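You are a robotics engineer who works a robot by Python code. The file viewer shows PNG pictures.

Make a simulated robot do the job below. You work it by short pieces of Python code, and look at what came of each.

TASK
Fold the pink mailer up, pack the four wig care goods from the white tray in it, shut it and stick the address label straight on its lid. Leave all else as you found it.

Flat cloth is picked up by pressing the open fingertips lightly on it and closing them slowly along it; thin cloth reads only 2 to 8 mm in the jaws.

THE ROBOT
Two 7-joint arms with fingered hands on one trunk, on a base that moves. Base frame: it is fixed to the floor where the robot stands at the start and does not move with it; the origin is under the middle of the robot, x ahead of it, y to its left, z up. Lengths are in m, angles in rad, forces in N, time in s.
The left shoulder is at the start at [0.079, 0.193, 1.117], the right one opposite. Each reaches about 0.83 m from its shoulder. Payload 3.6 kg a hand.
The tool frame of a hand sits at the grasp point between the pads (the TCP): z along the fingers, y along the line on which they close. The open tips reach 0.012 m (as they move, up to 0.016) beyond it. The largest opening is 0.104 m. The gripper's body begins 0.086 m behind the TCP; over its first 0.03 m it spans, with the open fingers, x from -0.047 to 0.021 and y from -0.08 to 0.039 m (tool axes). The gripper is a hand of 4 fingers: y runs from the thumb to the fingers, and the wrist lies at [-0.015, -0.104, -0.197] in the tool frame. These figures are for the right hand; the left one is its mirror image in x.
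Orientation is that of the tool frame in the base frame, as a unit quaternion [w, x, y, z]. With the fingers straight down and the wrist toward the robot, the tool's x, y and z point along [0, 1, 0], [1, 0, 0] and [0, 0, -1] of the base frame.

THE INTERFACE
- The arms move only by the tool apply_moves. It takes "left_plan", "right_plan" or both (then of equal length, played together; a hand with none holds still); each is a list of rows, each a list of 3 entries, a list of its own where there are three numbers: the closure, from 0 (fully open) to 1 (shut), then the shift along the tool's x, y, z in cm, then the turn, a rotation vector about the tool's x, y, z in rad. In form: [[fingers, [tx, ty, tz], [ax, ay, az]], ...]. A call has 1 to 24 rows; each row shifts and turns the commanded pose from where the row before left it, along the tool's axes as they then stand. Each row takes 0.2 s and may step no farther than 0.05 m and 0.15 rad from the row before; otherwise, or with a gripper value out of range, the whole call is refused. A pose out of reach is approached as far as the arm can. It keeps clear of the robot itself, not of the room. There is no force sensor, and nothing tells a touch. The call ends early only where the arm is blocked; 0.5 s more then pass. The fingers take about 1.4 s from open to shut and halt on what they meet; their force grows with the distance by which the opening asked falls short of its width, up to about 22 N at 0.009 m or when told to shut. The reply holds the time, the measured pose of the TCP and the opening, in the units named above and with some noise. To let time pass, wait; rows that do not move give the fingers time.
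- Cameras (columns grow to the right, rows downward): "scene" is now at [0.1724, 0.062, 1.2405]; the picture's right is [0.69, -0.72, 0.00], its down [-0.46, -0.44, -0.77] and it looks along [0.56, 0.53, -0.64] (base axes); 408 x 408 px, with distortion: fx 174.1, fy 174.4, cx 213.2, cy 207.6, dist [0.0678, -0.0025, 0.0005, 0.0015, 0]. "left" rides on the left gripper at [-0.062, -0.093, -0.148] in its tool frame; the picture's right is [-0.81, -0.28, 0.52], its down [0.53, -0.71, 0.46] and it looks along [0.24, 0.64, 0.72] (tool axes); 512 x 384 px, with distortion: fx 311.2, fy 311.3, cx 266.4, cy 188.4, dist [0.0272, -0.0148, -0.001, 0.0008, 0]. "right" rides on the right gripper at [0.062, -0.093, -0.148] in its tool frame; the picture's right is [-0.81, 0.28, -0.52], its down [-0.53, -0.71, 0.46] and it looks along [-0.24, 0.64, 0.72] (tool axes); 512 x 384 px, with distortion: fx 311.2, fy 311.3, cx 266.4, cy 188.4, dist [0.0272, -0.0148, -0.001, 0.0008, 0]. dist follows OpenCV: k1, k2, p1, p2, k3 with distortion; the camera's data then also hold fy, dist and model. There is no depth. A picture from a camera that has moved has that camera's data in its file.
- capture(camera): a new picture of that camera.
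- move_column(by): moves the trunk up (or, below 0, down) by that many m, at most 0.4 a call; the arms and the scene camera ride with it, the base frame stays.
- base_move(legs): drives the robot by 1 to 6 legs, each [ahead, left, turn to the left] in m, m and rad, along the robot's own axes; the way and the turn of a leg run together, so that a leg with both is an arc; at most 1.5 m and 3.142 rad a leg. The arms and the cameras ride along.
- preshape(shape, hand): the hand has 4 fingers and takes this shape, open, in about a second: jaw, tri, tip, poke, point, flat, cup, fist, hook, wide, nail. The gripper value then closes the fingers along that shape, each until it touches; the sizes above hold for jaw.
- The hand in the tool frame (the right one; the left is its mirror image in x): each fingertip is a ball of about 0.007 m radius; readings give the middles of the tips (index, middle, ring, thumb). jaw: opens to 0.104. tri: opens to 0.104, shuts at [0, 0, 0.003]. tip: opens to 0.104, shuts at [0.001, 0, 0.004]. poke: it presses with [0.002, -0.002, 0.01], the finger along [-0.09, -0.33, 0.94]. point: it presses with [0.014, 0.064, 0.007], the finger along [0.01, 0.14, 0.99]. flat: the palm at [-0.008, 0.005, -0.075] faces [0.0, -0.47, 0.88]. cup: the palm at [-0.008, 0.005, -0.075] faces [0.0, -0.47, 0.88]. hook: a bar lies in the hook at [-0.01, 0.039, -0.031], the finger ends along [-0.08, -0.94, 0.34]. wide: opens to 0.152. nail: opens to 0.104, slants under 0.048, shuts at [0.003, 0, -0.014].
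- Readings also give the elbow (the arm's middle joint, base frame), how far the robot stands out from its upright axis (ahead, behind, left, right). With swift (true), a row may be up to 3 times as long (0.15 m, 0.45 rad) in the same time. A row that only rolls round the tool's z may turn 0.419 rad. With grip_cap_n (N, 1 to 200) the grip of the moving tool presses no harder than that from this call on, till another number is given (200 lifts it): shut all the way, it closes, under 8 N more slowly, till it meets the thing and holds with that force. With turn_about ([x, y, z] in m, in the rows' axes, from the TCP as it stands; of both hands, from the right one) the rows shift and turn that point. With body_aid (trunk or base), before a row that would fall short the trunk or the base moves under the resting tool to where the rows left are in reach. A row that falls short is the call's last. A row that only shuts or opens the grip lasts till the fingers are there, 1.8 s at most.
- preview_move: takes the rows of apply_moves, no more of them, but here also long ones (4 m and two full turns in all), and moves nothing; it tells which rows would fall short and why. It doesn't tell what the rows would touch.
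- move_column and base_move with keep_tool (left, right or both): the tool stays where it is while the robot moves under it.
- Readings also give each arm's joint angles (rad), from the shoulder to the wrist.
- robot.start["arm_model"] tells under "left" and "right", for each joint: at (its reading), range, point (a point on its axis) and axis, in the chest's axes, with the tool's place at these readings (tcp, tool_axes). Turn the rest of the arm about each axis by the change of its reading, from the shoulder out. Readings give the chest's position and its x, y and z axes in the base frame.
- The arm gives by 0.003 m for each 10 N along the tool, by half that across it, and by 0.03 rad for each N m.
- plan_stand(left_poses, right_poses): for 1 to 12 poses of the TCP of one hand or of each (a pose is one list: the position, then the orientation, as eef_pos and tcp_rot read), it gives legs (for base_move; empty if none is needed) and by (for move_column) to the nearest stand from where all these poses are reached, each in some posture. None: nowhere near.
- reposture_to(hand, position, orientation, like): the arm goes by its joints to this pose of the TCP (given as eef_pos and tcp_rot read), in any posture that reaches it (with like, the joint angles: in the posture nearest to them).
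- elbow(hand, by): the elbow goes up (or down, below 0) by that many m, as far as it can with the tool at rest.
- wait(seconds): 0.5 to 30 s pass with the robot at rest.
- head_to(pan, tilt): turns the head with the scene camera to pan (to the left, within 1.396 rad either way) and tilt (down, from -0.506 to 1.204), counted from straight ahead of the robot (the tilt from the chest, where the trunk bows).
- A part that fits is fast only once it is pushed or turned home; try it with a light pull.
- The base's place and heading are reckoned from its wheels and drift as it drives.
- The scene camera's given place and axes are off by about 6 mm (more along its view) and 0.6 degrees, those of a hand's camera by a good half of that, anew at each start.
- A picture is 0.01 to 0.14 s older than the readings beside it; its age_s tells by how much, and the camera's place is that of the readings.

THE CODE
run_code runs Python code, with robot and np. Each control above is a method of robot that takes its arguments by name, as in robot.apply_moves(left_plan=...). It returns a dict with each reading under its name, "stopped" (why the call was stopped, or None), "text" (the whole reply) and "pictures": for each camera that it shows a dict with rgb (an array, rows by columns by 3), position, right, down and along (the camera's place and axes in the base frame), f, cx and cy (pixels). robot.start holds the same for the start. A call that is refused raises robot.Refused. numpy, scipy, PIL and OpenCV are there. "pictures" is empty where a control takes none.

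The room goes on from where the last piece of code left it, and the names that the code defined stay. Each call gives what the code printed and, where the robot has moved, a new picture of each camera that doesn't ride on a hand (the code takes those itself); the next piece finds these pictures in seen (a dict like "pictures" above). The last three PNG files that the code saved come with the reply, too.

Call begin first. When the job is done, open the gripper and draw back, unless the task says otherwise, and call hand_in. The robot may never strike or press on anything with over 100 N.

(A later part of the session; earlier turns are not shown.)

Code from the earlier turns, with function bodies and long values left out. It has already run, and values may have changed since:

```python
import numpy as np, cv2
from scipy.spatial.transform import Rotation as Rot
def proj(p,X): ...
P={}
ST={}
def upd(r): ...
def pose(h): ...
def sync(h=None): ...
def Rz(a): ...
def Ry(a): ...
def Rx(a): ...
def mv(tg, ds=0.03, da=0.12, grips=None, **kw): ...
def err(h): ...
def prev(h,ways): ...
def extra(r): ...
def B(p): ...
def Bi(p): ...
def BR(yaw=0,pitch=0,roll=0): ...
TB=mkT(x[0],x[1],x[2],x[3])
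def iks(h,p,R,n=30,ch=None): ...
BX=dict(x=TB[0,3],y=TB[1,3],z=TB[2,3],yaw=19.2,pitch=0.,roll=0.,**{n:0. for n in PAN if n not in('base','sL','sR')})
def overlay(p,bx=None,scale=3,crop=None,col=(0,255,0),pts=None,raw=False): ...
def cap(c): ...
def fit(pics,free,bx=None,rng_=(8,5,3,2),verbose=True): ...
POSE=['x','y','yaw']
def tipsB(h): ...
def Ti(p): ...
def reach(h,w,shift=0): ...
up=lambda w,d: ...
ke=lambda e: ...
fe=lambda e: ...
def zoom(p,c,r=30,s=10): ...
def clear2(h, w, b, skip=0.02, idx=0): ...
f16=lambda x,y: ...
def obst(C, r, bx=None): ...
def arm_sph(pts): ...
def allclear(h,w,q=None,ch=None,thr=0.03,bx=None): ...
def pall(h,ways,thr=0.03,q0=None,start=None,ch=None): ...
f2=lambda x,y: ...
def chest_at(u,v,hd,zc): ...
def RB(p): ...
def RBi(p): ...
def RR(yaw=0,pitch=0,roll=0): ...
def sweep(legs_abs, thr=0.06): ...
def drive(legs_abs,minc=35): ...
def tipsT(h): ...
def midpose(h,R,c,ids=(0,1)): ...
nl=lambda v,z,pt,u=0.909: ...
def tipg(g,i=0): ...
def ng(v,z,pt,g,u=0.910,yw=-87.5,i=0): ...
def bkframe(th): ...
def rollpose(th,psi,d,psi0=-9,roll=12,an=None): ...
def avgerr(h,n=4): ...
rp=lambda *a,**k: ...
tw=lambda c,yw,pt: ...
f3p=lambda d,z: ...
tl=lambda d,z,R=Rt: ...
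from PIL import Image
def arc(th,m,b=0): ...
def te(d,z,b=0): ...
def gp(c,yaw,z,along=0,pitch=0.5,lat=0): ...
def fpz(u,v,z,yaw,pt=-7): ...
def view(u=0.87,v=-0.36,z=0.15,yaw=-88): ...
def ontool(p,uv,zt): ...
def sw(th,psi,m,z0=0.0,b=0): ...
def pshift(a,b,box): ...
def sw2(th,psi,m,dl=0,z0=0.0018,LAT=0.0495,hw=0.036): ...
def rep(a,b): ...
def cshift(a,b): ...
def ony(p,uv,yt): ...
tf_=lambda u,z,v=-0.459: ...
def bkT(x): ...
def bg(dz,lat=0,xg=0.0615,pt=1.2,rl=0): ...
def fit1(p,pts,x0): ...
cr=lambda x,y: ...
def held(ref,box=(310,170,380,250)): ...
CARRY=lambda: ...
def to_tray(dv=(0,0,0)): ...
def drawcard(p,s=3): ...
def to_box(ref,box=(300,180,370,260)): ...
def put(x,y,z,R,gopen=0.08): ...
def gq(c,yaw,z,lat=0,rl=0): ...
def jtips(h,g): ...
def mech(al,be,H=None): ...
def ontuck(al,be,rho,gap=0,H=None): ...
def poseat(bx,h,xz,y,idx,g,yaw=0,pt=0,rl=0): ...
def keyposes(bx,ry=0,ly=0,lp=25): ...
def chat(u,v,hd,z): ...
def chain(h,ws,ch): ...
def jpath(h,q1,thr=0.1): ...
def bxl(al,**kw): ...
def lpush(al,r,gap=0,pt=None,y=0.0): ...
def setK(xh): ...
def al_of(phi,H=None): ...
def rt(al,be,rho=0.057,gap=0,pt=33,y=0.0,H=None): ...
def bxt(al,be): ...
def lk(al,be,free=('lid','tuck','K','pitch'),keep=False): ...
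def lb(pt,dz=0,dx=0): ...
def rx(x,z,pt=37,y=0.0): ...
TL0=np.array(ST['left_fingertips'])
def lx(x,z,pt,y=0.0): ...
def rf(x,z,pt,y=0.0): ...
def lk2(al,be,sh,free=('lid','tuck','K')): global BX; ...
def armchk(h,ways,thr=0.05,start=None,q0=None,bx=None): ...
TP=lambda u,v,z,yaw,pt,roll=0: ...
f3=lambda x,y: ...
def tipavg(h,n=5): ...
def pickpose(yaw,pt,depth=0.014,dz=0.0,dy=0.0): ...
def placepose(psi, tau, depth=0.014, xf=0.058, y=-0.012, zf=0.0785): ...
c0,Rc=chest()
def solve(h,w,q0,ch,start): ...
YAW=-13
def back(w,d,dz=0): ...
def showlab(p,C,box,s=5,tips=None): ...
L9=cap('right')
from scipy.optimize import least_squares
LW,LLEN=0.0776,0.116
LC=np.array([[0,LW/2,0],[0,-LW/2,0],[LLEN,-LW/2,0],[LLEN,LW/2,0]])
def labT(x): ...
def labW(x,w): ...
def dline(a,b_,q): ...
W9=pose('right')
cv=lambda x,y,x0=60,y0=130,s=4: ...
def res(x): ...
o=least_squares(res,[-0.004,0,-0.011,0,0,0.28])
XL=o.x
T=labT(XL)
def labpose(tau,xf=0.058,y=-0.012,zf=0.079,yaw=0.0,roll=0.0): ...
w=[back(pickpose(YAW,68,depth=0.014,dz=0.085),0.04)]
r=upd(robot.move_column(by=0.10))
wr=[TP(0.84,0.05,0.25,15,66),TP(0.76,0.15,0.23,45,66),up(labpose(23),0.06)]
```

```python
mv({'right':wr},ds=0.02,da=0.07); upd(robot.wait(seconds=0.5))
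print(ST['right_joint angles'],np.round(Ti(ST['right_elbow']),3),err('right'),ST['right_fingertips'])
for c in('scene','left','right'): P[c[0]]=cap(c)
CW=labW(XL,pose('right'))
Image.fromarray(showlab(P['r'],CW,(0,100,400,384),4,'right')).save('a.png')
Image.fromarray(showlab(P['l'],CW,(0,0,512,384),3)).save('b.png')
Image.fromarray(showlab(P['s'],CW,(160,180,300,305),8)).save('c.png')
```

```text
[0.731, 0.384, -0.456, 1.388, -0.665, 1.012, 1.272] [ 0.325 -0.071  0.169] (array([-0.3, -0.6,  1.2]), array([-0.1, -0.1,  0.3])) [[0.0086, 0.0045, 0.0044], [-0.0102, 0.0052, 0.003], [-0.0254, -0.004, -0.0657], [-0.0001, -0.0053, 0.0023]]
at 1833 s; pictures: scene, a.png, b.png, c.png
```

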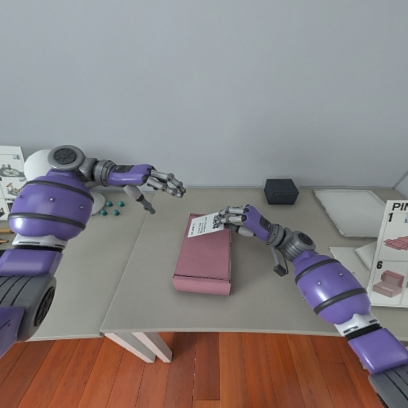

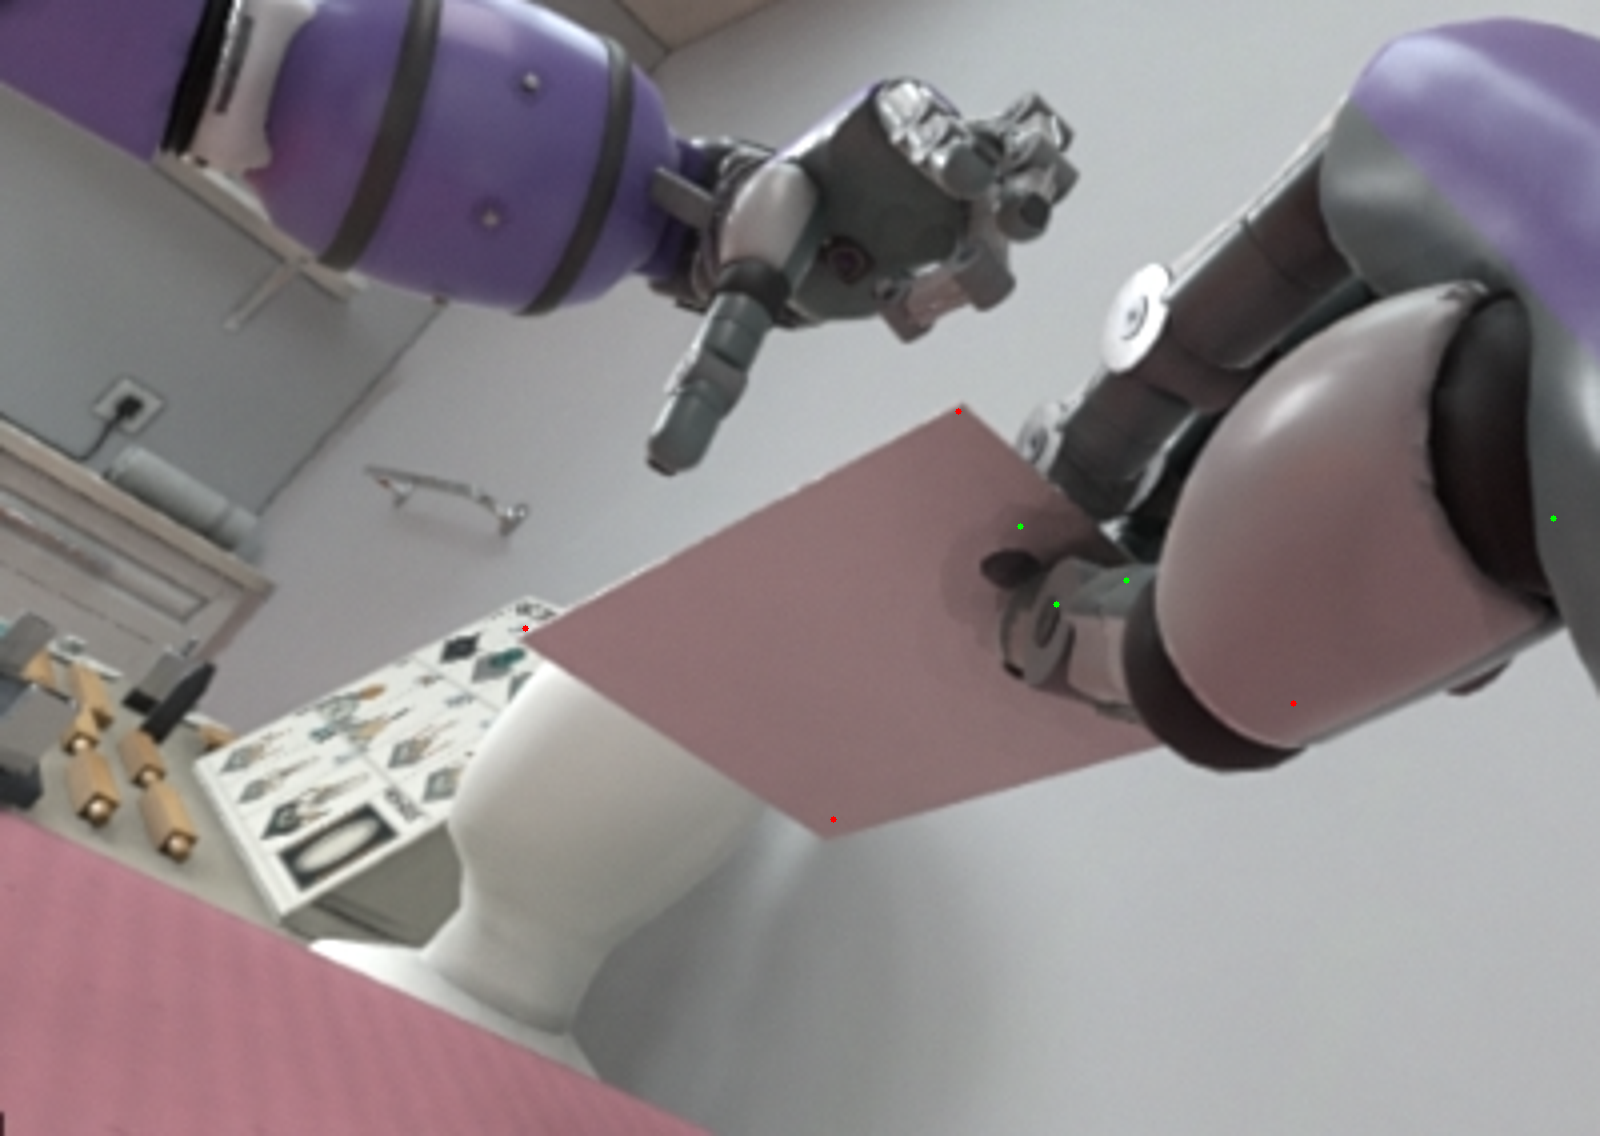

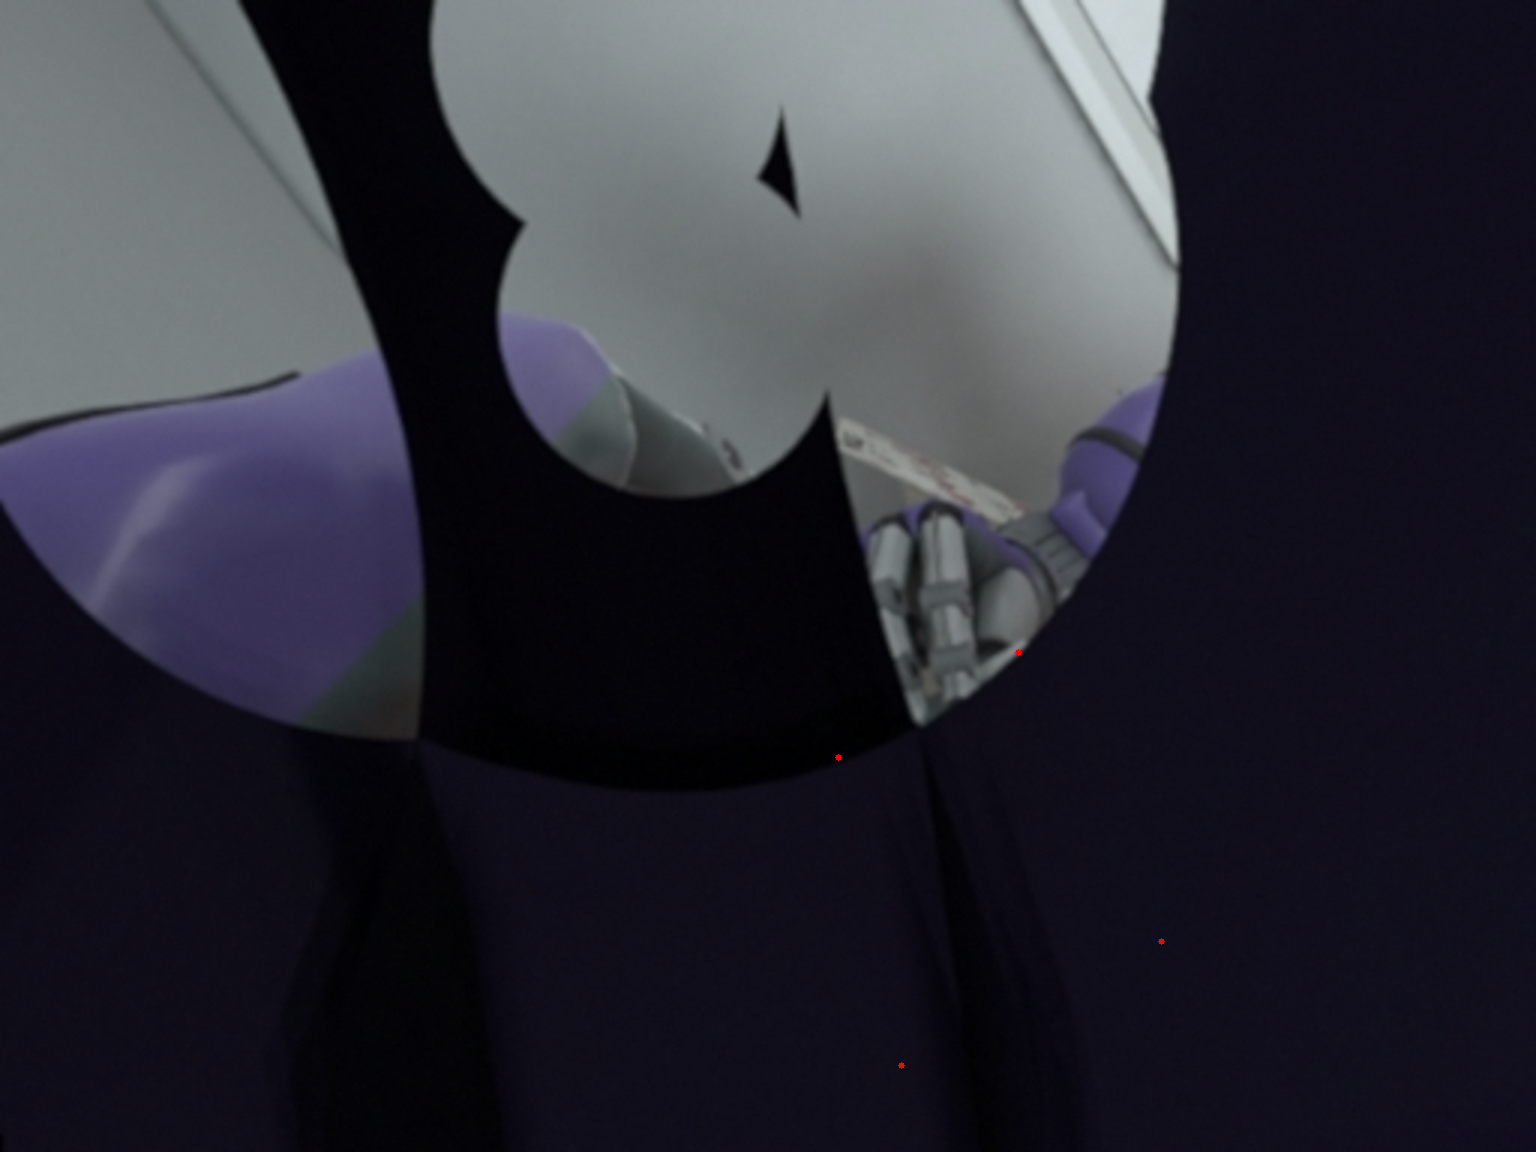

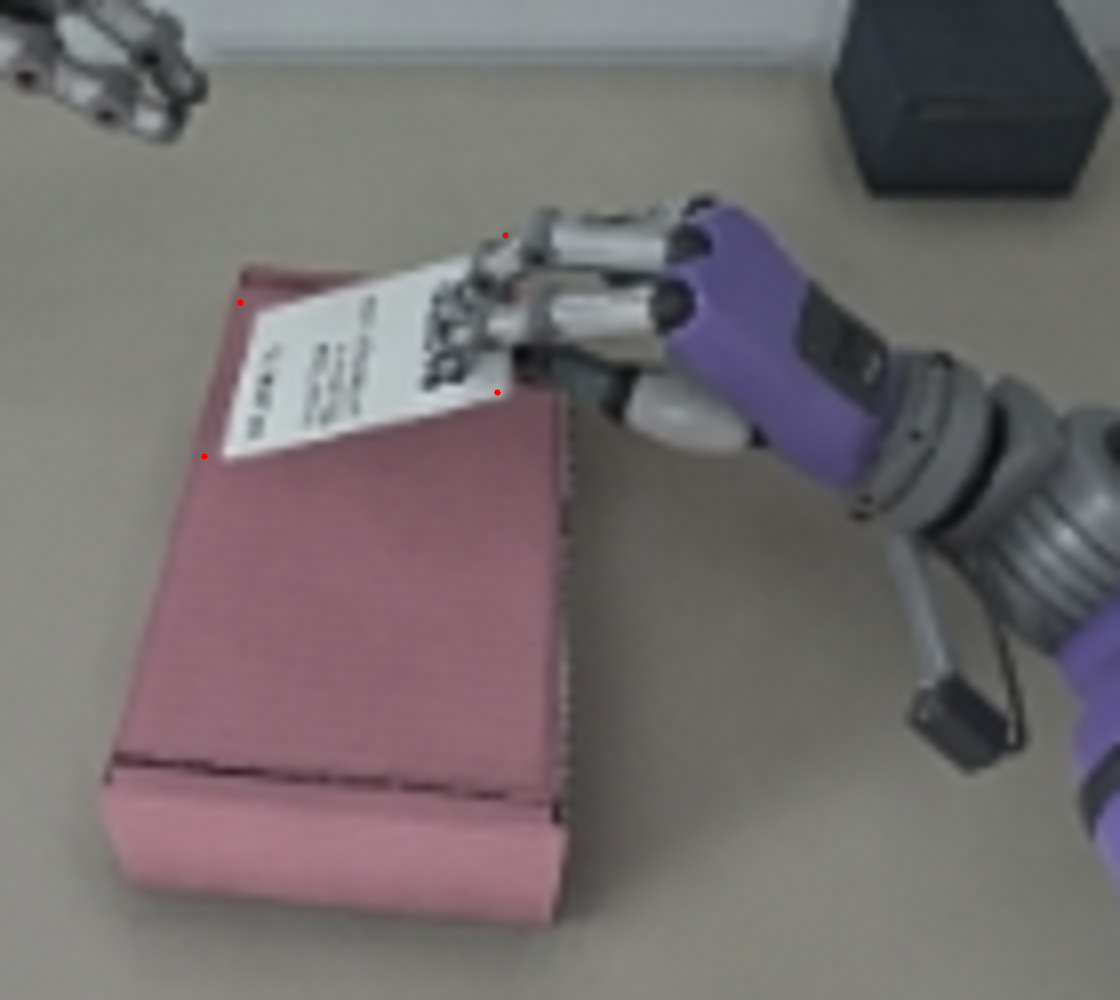

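```python
def fitlab(p,w,FLp,BLp,BRp,Rp,Fp,x0=None):
    def res(x):
        U=np.array([proj(p,X)[0] for X in labW(x,w)]); T=labT(x)
        return np.r_[U[0]-FLp,U[3]-BLp,U[2]-BRp,dline(U[2],U[1],Rp),dline(U[0],U[1],Fp),1000*(np.array([0,0,0.003])-T[:3,3])@T[:3,2]]
    o=least_squares(res,XL if x0 is None else x0); T=labT(o.x)
    print(np.round(o.x[:3],4),np.round(np.degrees(o.x[3:]),1),np.round(o.fun,2),'pinch',np.round(T[:3,:3].T@(np.array([0,0,0.003])-T[:3,3]),4)); return o.x
c2=lambda x,y:cv(x,y,0,100,4)
XL=fitlab(P['r'],pose('right'),c2(962,402),c2(521,640),c2(830,840),c2(1155,746),c2(1120,555))
def lf(x,z,pt,y=-0.012): R=BR(180,pt); return (B([x,y,z])-R@((TL0[0]+TL0[1])/2),R)
wl=[lf(0.11,0.20,30),lf(0.105,0.125,25)]
print(armchk('left',wl,thr=0.06),prev('left',wl)[:25])
wr=[up(labpose(23),0.010)]
print(armchk('right',wr,thr=0.06),prev('right',wr)[:25])
```

```text
[-0.0073  0.0016 -0.0068] [-0.3  7.6 14.7] [-0.51  0.55  0.08 -0.19 -0.28  0.08 -0.29  0.91 -0.16] pinch [ 0.0114  0.0046 -0.0002]
(0.22, 0.0, array([ 1.04,  0.52, -0.22,  1.04,  1.63, -1.72, -1.53]), {'box': ('f0', 47, 1)}) every row is in reach
lef
(0.7, 0.0, array([ 0.75,  0.3 , -0.45,  1.13, -0.64,  1.2 ,  1.1 ]), {'box': ('th', 20, 0), 'table': ('fore', 39, 0)}) every row is in reach
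rig
at 1833 s; pictures: scene
```

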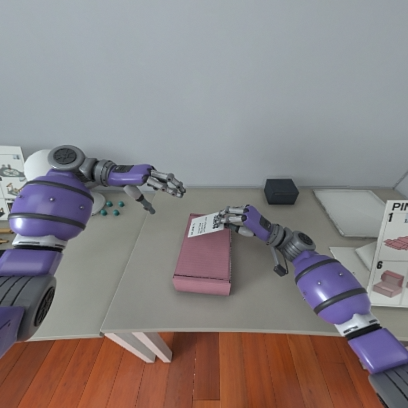

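```python
mv({'right':wr},ds=0.01,da=0.05)
wl=[lf(0.085,0.20,32),lf(0.085,0.13,27)]
print(armchk('left',wl,thr=0.06),prev('left',wl)[:25])
mv({'left':wl},ds=0.02,da=0.06); upd(robot.wait(seconds=0.5))
print(ST['left_joint angles'],np.round(Ti(ST['left_elbow']),3),err('right'),err('left'))
for c in('scene','left','right'): P[c[0]]=cap(c)
CW=labW(XL,pose('right')); print(np.round([Bi(X) for X in CW],4))
Image.fromarray(showlab(P['r'],CW,(0,100,400,384),4,'right')).save('a.png')
Image.fromarray(showlab(P['l'],CW,(0,0,512,384),3)).save('b.png')
Image.fromarray(overlay(P['s'],BX,8,(160,190,290,305))).save('c.png')
```

```text
(0.26, 0.0, array([ 1.02,  0.49, -0.21,  1.08,  1.65, -1.7 , -1.5 ]), {'box': ('f0', 45, 1)}) every row is in reach
lef
[1.023, 0.483, -0.209, 1.07, 1.642, -1.702, -1.511] [0.39  0.556 0.229] (array([ 1.3, -0.9,  1.9]), array([ 0.2,  0.1, -0. ])) (array([ 0.4,  2.1, -0. ]), array([-0.1, -0.2, -0.2]))
[[-0.0502  0.0261  0.1362]
 [-0.0502 -0.0515  0.1362]
 [ 0.0568 -0.0515  0.0914]
 [ 0.0568  0.0261  0.0914]]
at 1837 s; pictures: scene, a.png, b.png, c.png
```

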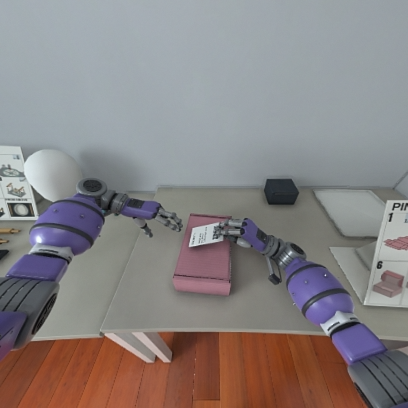

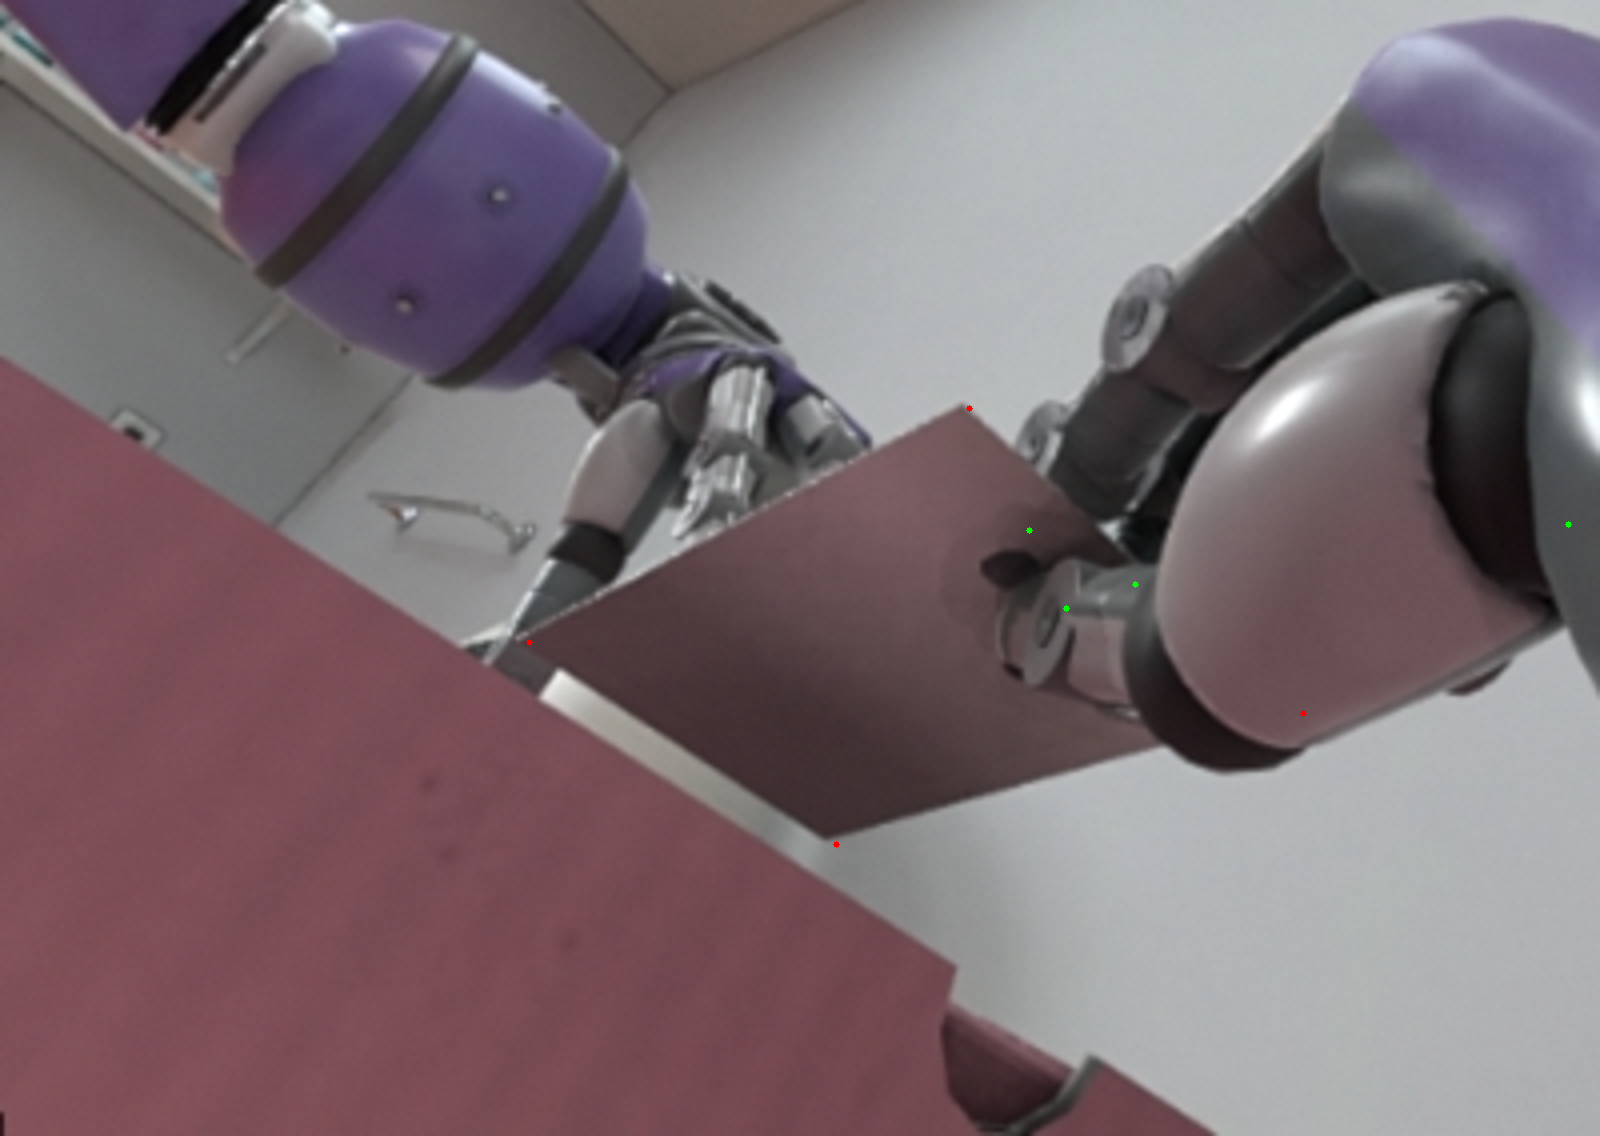

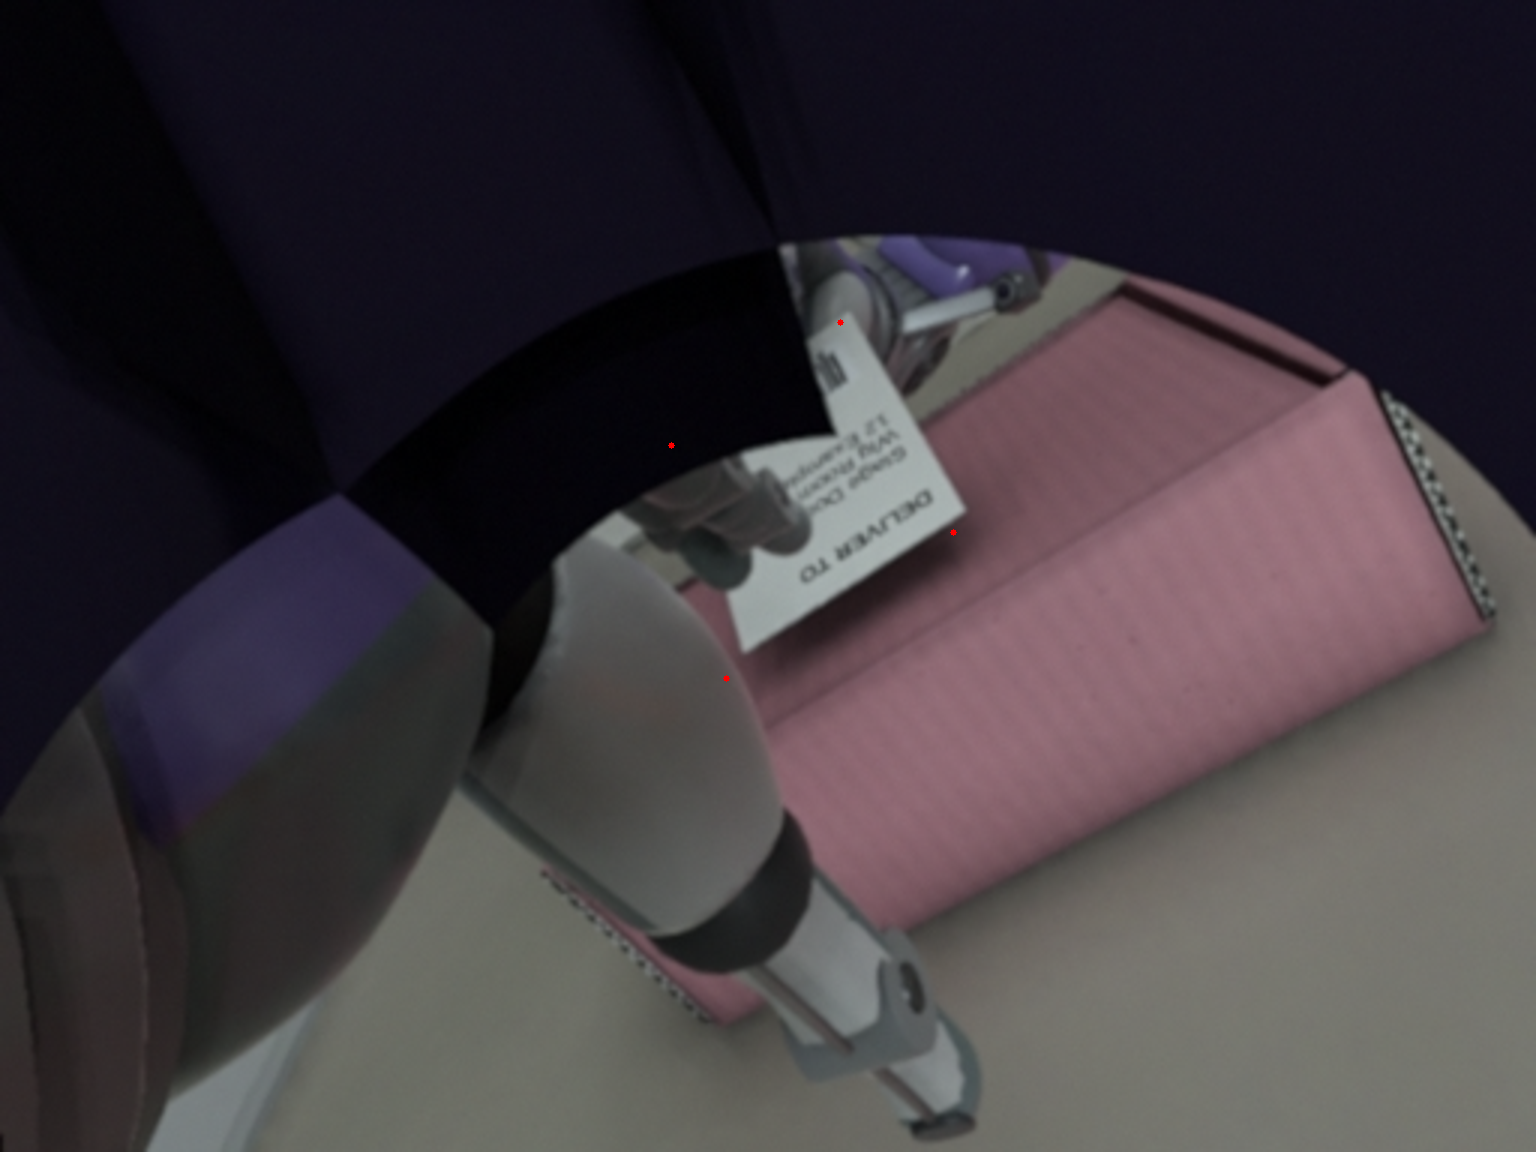

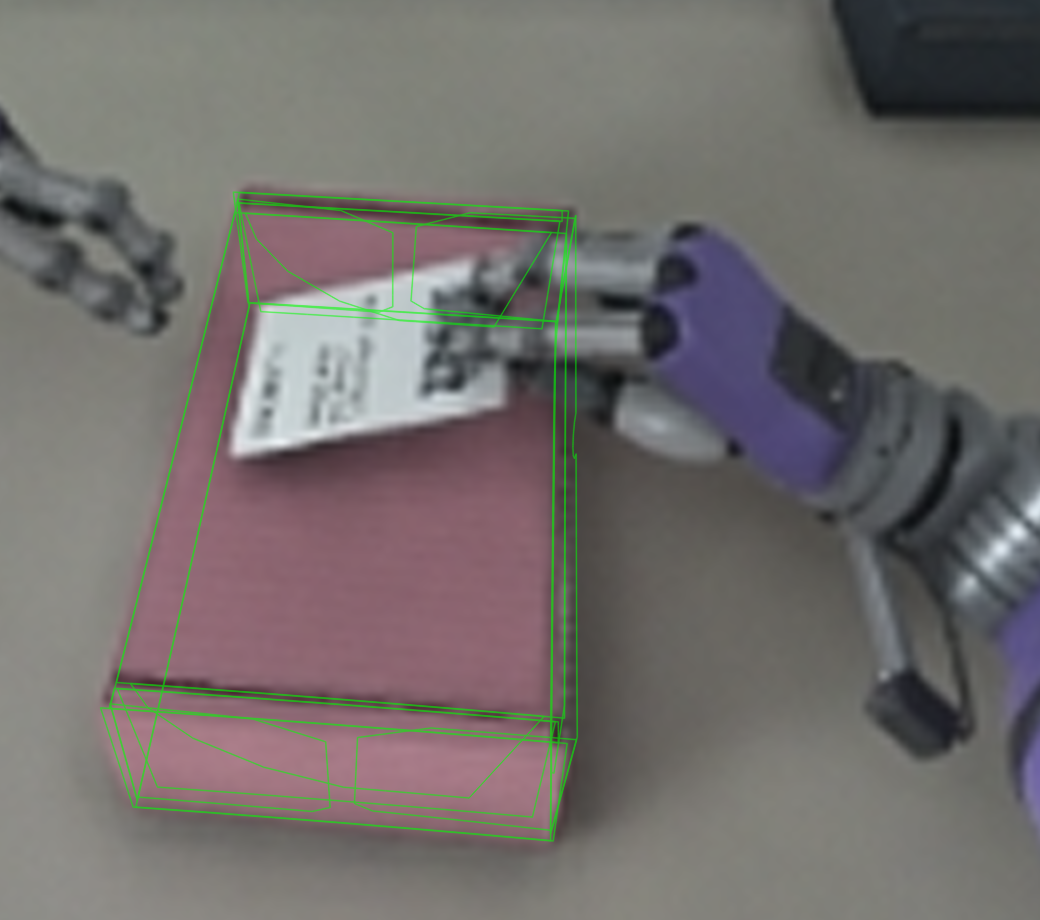

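```python
r=upd(robot.elbow(hand='left',by=0.10)); print(r['stopped'],extra(r),ST['left_joint angles'],np.round(Ti(ST['left_elbow']),3),err('left'))
upd(robot.wait(seconds=0.5))
for c in('scene','left','right'): P[c[0]]=cap(c)
CW=labW(XL,pose('right')); print(np.round([Bi(X) for X in CW],4))
Image.fromarray(showlab(P['l'],CW,(200,50,512,260),5)).save('a.png')
Image.fromarray(overlay(P['l'],BX,3)).save('b.png')
Image.fromarray(showlab(P['s'],CW,(170,205,240,265),16)).save('c.png')
```

```text
None [] [1.429, 0.826, -1.323, 1.075, 2.508, -1.258, -1.751] [0.402 0.629 0.327] (array([-0.2,  1.7,  1.1]), array([-0.1, -0.3,  0.1]))
[[-0.0502  0.0263  0.1359]
 [-0.0501 -0.0513  0.136 ]
 [ 0.0568 -0.0512  0.0911]
 [ 0.0567  0.0264  0.091 ]]
at 1839 s; pictures: scene, a.png, b.png, c.png
```

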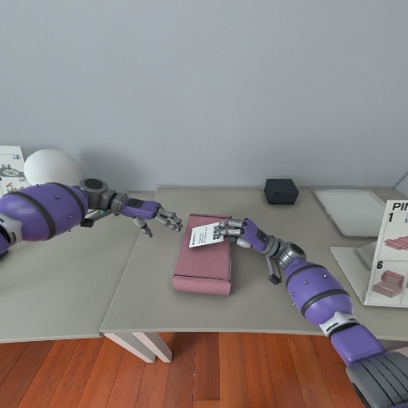

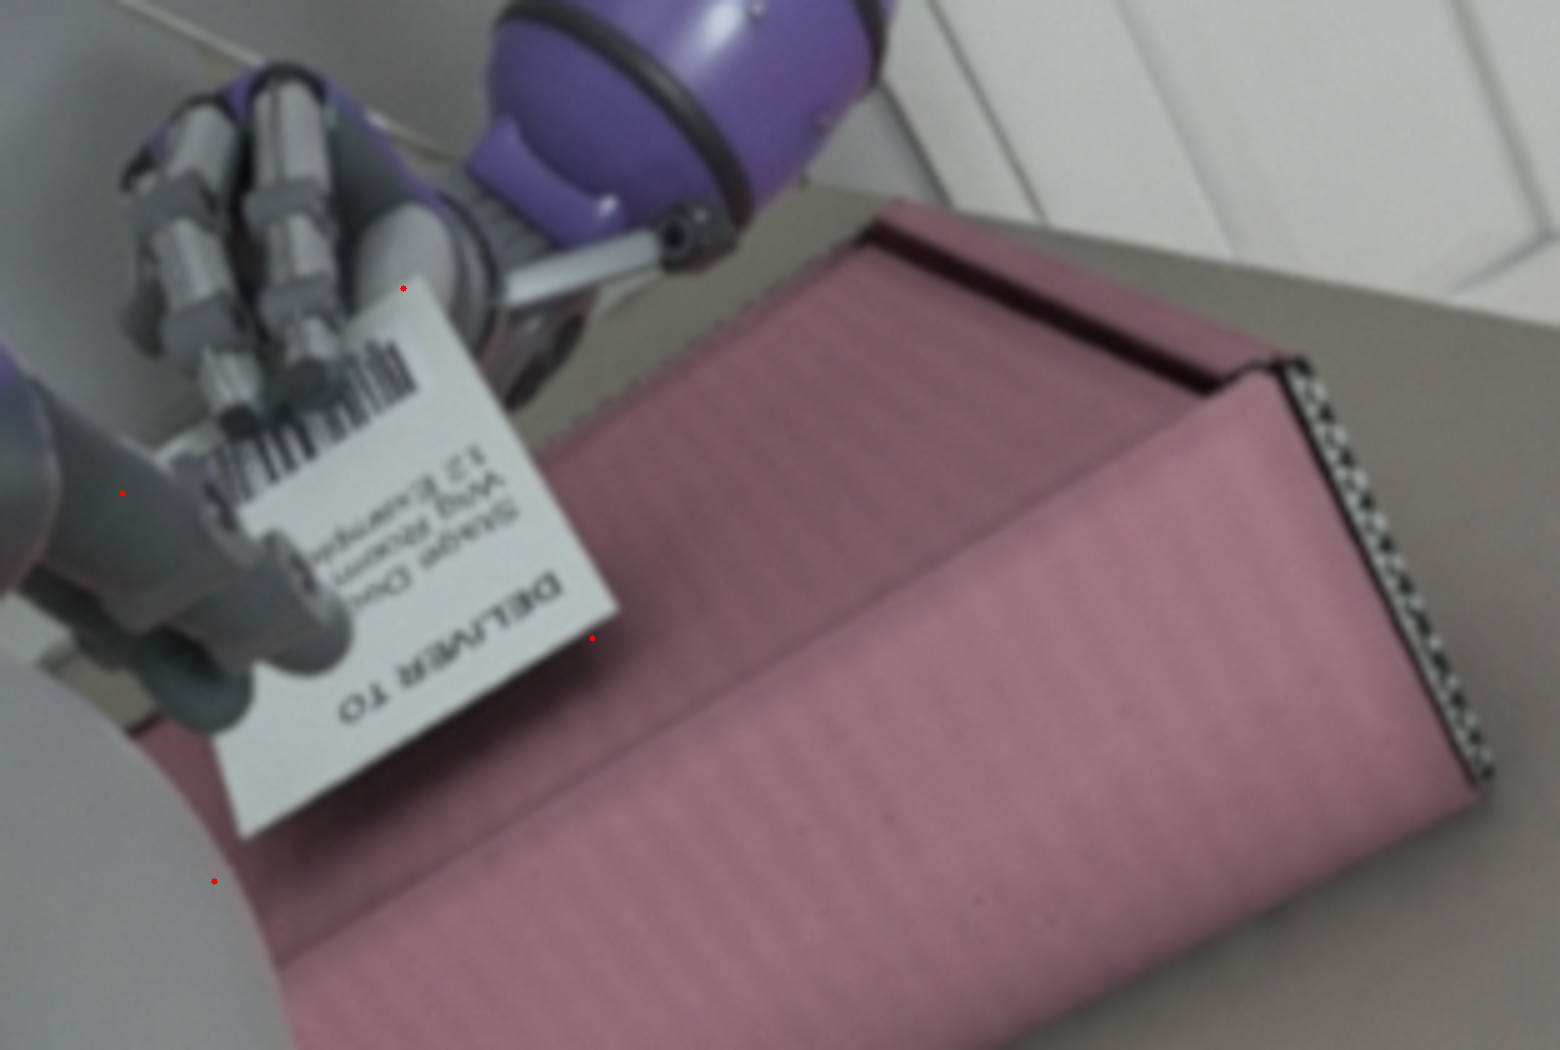

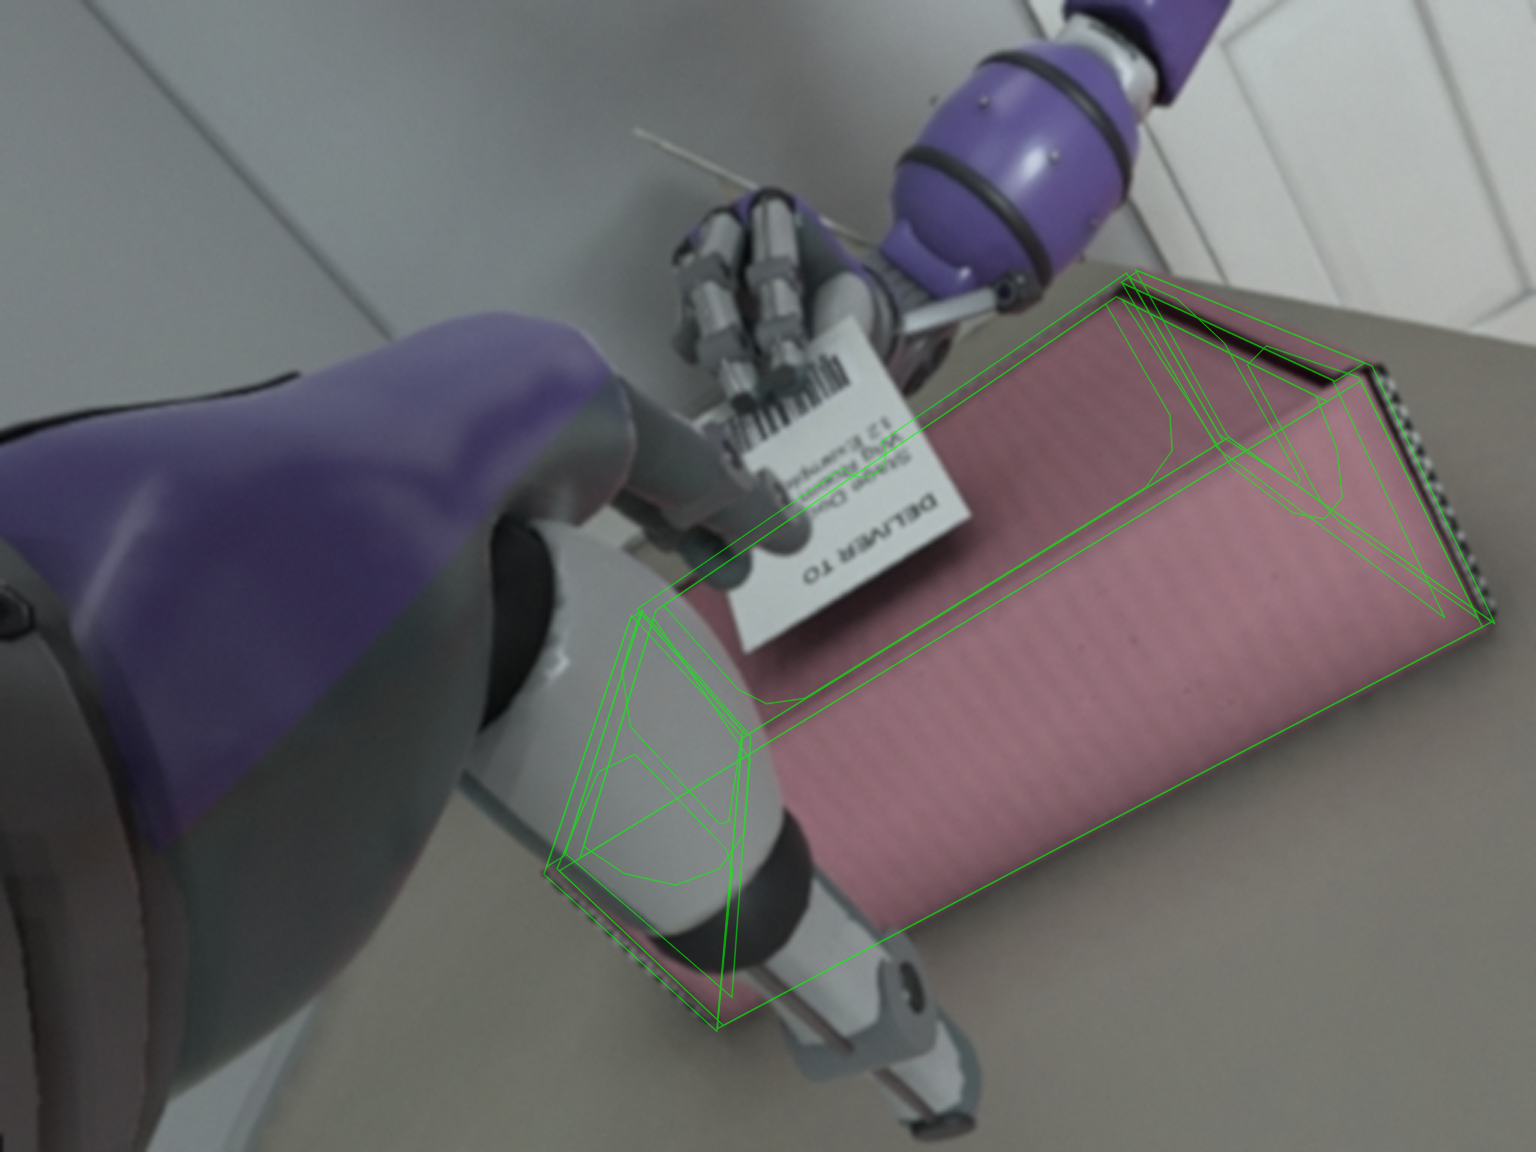

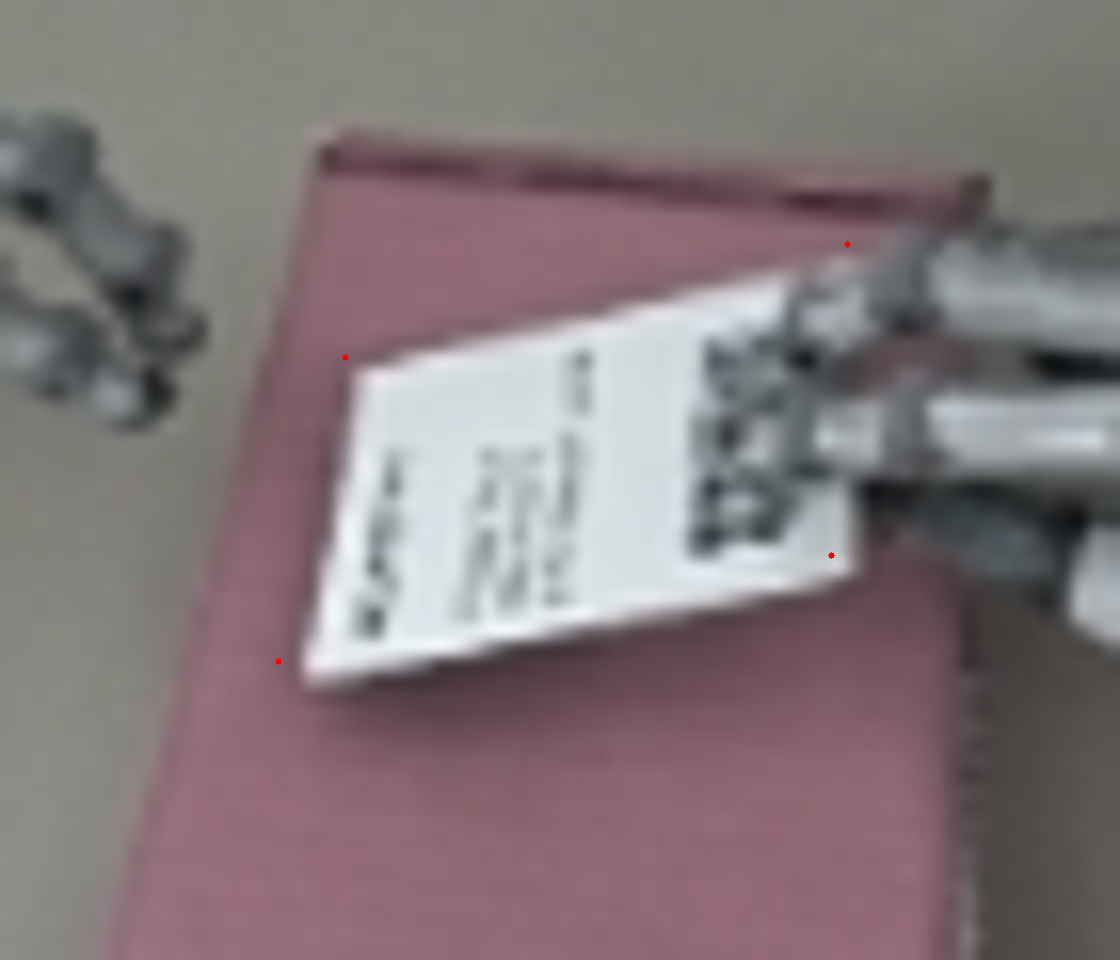

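```python
def labB(x):
    RL=Rz(x[3])@Ry(x[4])@Rx(x[5]); o=np.array(x[:3])-RL@np.array([LLEN,0,0]); return np.array([B(o+RL@c) for c in LC])
def fitB(obs,x0=(0.057,-0.012,0.091,0,23,0)):
    def res(x):
        C=labB(x); r=[]
        for p,wt,pts,lines in obs:
            U=np.array([proj(p,X)[0] for X in C])
            for i,q in pts: r+=list(wt*(U[i]-q))
            for i,j,q in lines: r.append(wt*dline(U[i],U[j],q))
        return np.array(r)
    o=least_squares(res,x0,x_scale=[.001]*3+[1]*3); print(np.round(o.x[:3],4),np.round(o.x[3:],1),np.round(o.fun,1)); return o.x
cl=lambda x,y:cv(x,y,200,50,5); cs=lambda x,y:cv(x,y,170,205,16)
oL=(P['l'],1,[(0,cl(418,276)),(3,cl(621,608)),(2,cl(243,839))],[(0,1,cl(155,452)),(1,2,cl(210,735))])
oS=(P['s'],2,[(0,cs(855,574)),(3,cs(303,684)),(2,cs(358,372))],[(1,2,cs(780,280))])
oR=(P['r'],1,[(0,c2(963,403)),(3,c2(521,639)),(2,c2(829,840))],[(1,2,c2(1155,745)),(0,1,c2(1120,555))])
for nm,o in (('L',[oL]),('R',[oR]),('LS',[oL,oS]),('LR',[oL,oR]),('LSR',[oL,oS,oR])): print(nm,end=' '); fitB(o)
for ps in ([P['s']],[P['l']],[P['s'],P['l']]):
    b=fit(ps,POSE,dict(BX),rng_=(4,3,2)); print('shift',np.round(Bi([b['x'],b['y'],BX['z']])[:2],4),round(b['yaw']-BX['yaw'],2))
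```

```text
L [ 0.0471 -0.0066  0.0895] [ 1.3 23.7 -3. ] [-0.1 -0.1  0.1  0.1 -0.2 -0.   0.1  0.2]
R [ 0.0595 -0.0119  0.091 ] [ 0.4 23.2  0.1] [-0.4  0.4  0.3 -0.  -0.5  0.   0.2  0.8]
LS [ 0.0519 -0.0061  0.0916] [ 1.  23.  -1.9] [ 0.2 -1.   0.1 -0.4 -0.9  1.1  0.5 -0.4  0.9  0.6 -0.   1.  -0.1  0.5
 -0.7]
LR [ 0.0508 -0.0074  0.0906] [ 0.4 21.8 -1.7] [ 1.7  1.1 -0.9  1.  -1.3  1.8  3.  -0.4  0.3 -0.5 -3.  -0.7  0.7 -1.5
  1.2  3.2]
LSR [ 0.0518 -0.0076  0.0907] [ 0.5 22.  -1.4] [ 1.   1.1 -1.1  1.3 -1.5  2.6  3.  -0.9  1.1  1.2 -0.1  0.4  0.4  0.2
  0.3  0.3 -0.7 -2.8 -1.   0.2 -1.5  0.9  3. ]
{'x': 0.4295, 'y': 0.5469, 'yaw': 117.1} n 285 med 0.3
shift [ 0.0015 -0.0002] -0.4
{'x': 0.4283, 'y': 0.5457, 'yaw': 117.3} n 147 med 0.54
shift [0.001  0.0014] -0.22
{'x': 0.4284, 'y': 0.5458, 'yaw': 117.2} n 429 med 0.47
shift [0.001  0.0012] -0.29
at 1839 s; pictures: none, as the robot has not moved
```

```python
LP=dict(xf=0.0645,y=-0.017,yaw=-1.0,roll=1.2)
w=[labpose(23,zf=0.0815,**LP)]; print(armchk('right',w,thr=0.04))
mv({'right':w},ds=0.004,da=0.02); upd(robot.wait(seconds=0.5))
for c in('scene','left','right'): P[c[0]]=cap(c)
CW=labB([0.0585,-0.012,0.0835,-0.3,22.5,0]); print(err('right'))
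Image.fromarray(showlab(P['l'],CW,(200,50,512,260),5)).save('a.png')
Image.fromarray(showlab(P['r'],CW,(0,100,400,384),4)).save('b.png')
Image.fromarray(showlab(P['s'],CW,(170,205,240,265),16)).save('c.png')
```

```text
(0.67, 0.0, array([ 0.74,  0.27, -0.43,  1.11, -0.66,  1.18,  1.09]), {'table': ('fore', 32, 0), 'box': ('th', 12, 0)})
(array([ 1.4,  0.4, -0.1]), array([ 0.3, -0.3,  0.3]))
at 1841 s; pictures: scene, a.png, b.png, c.png
```

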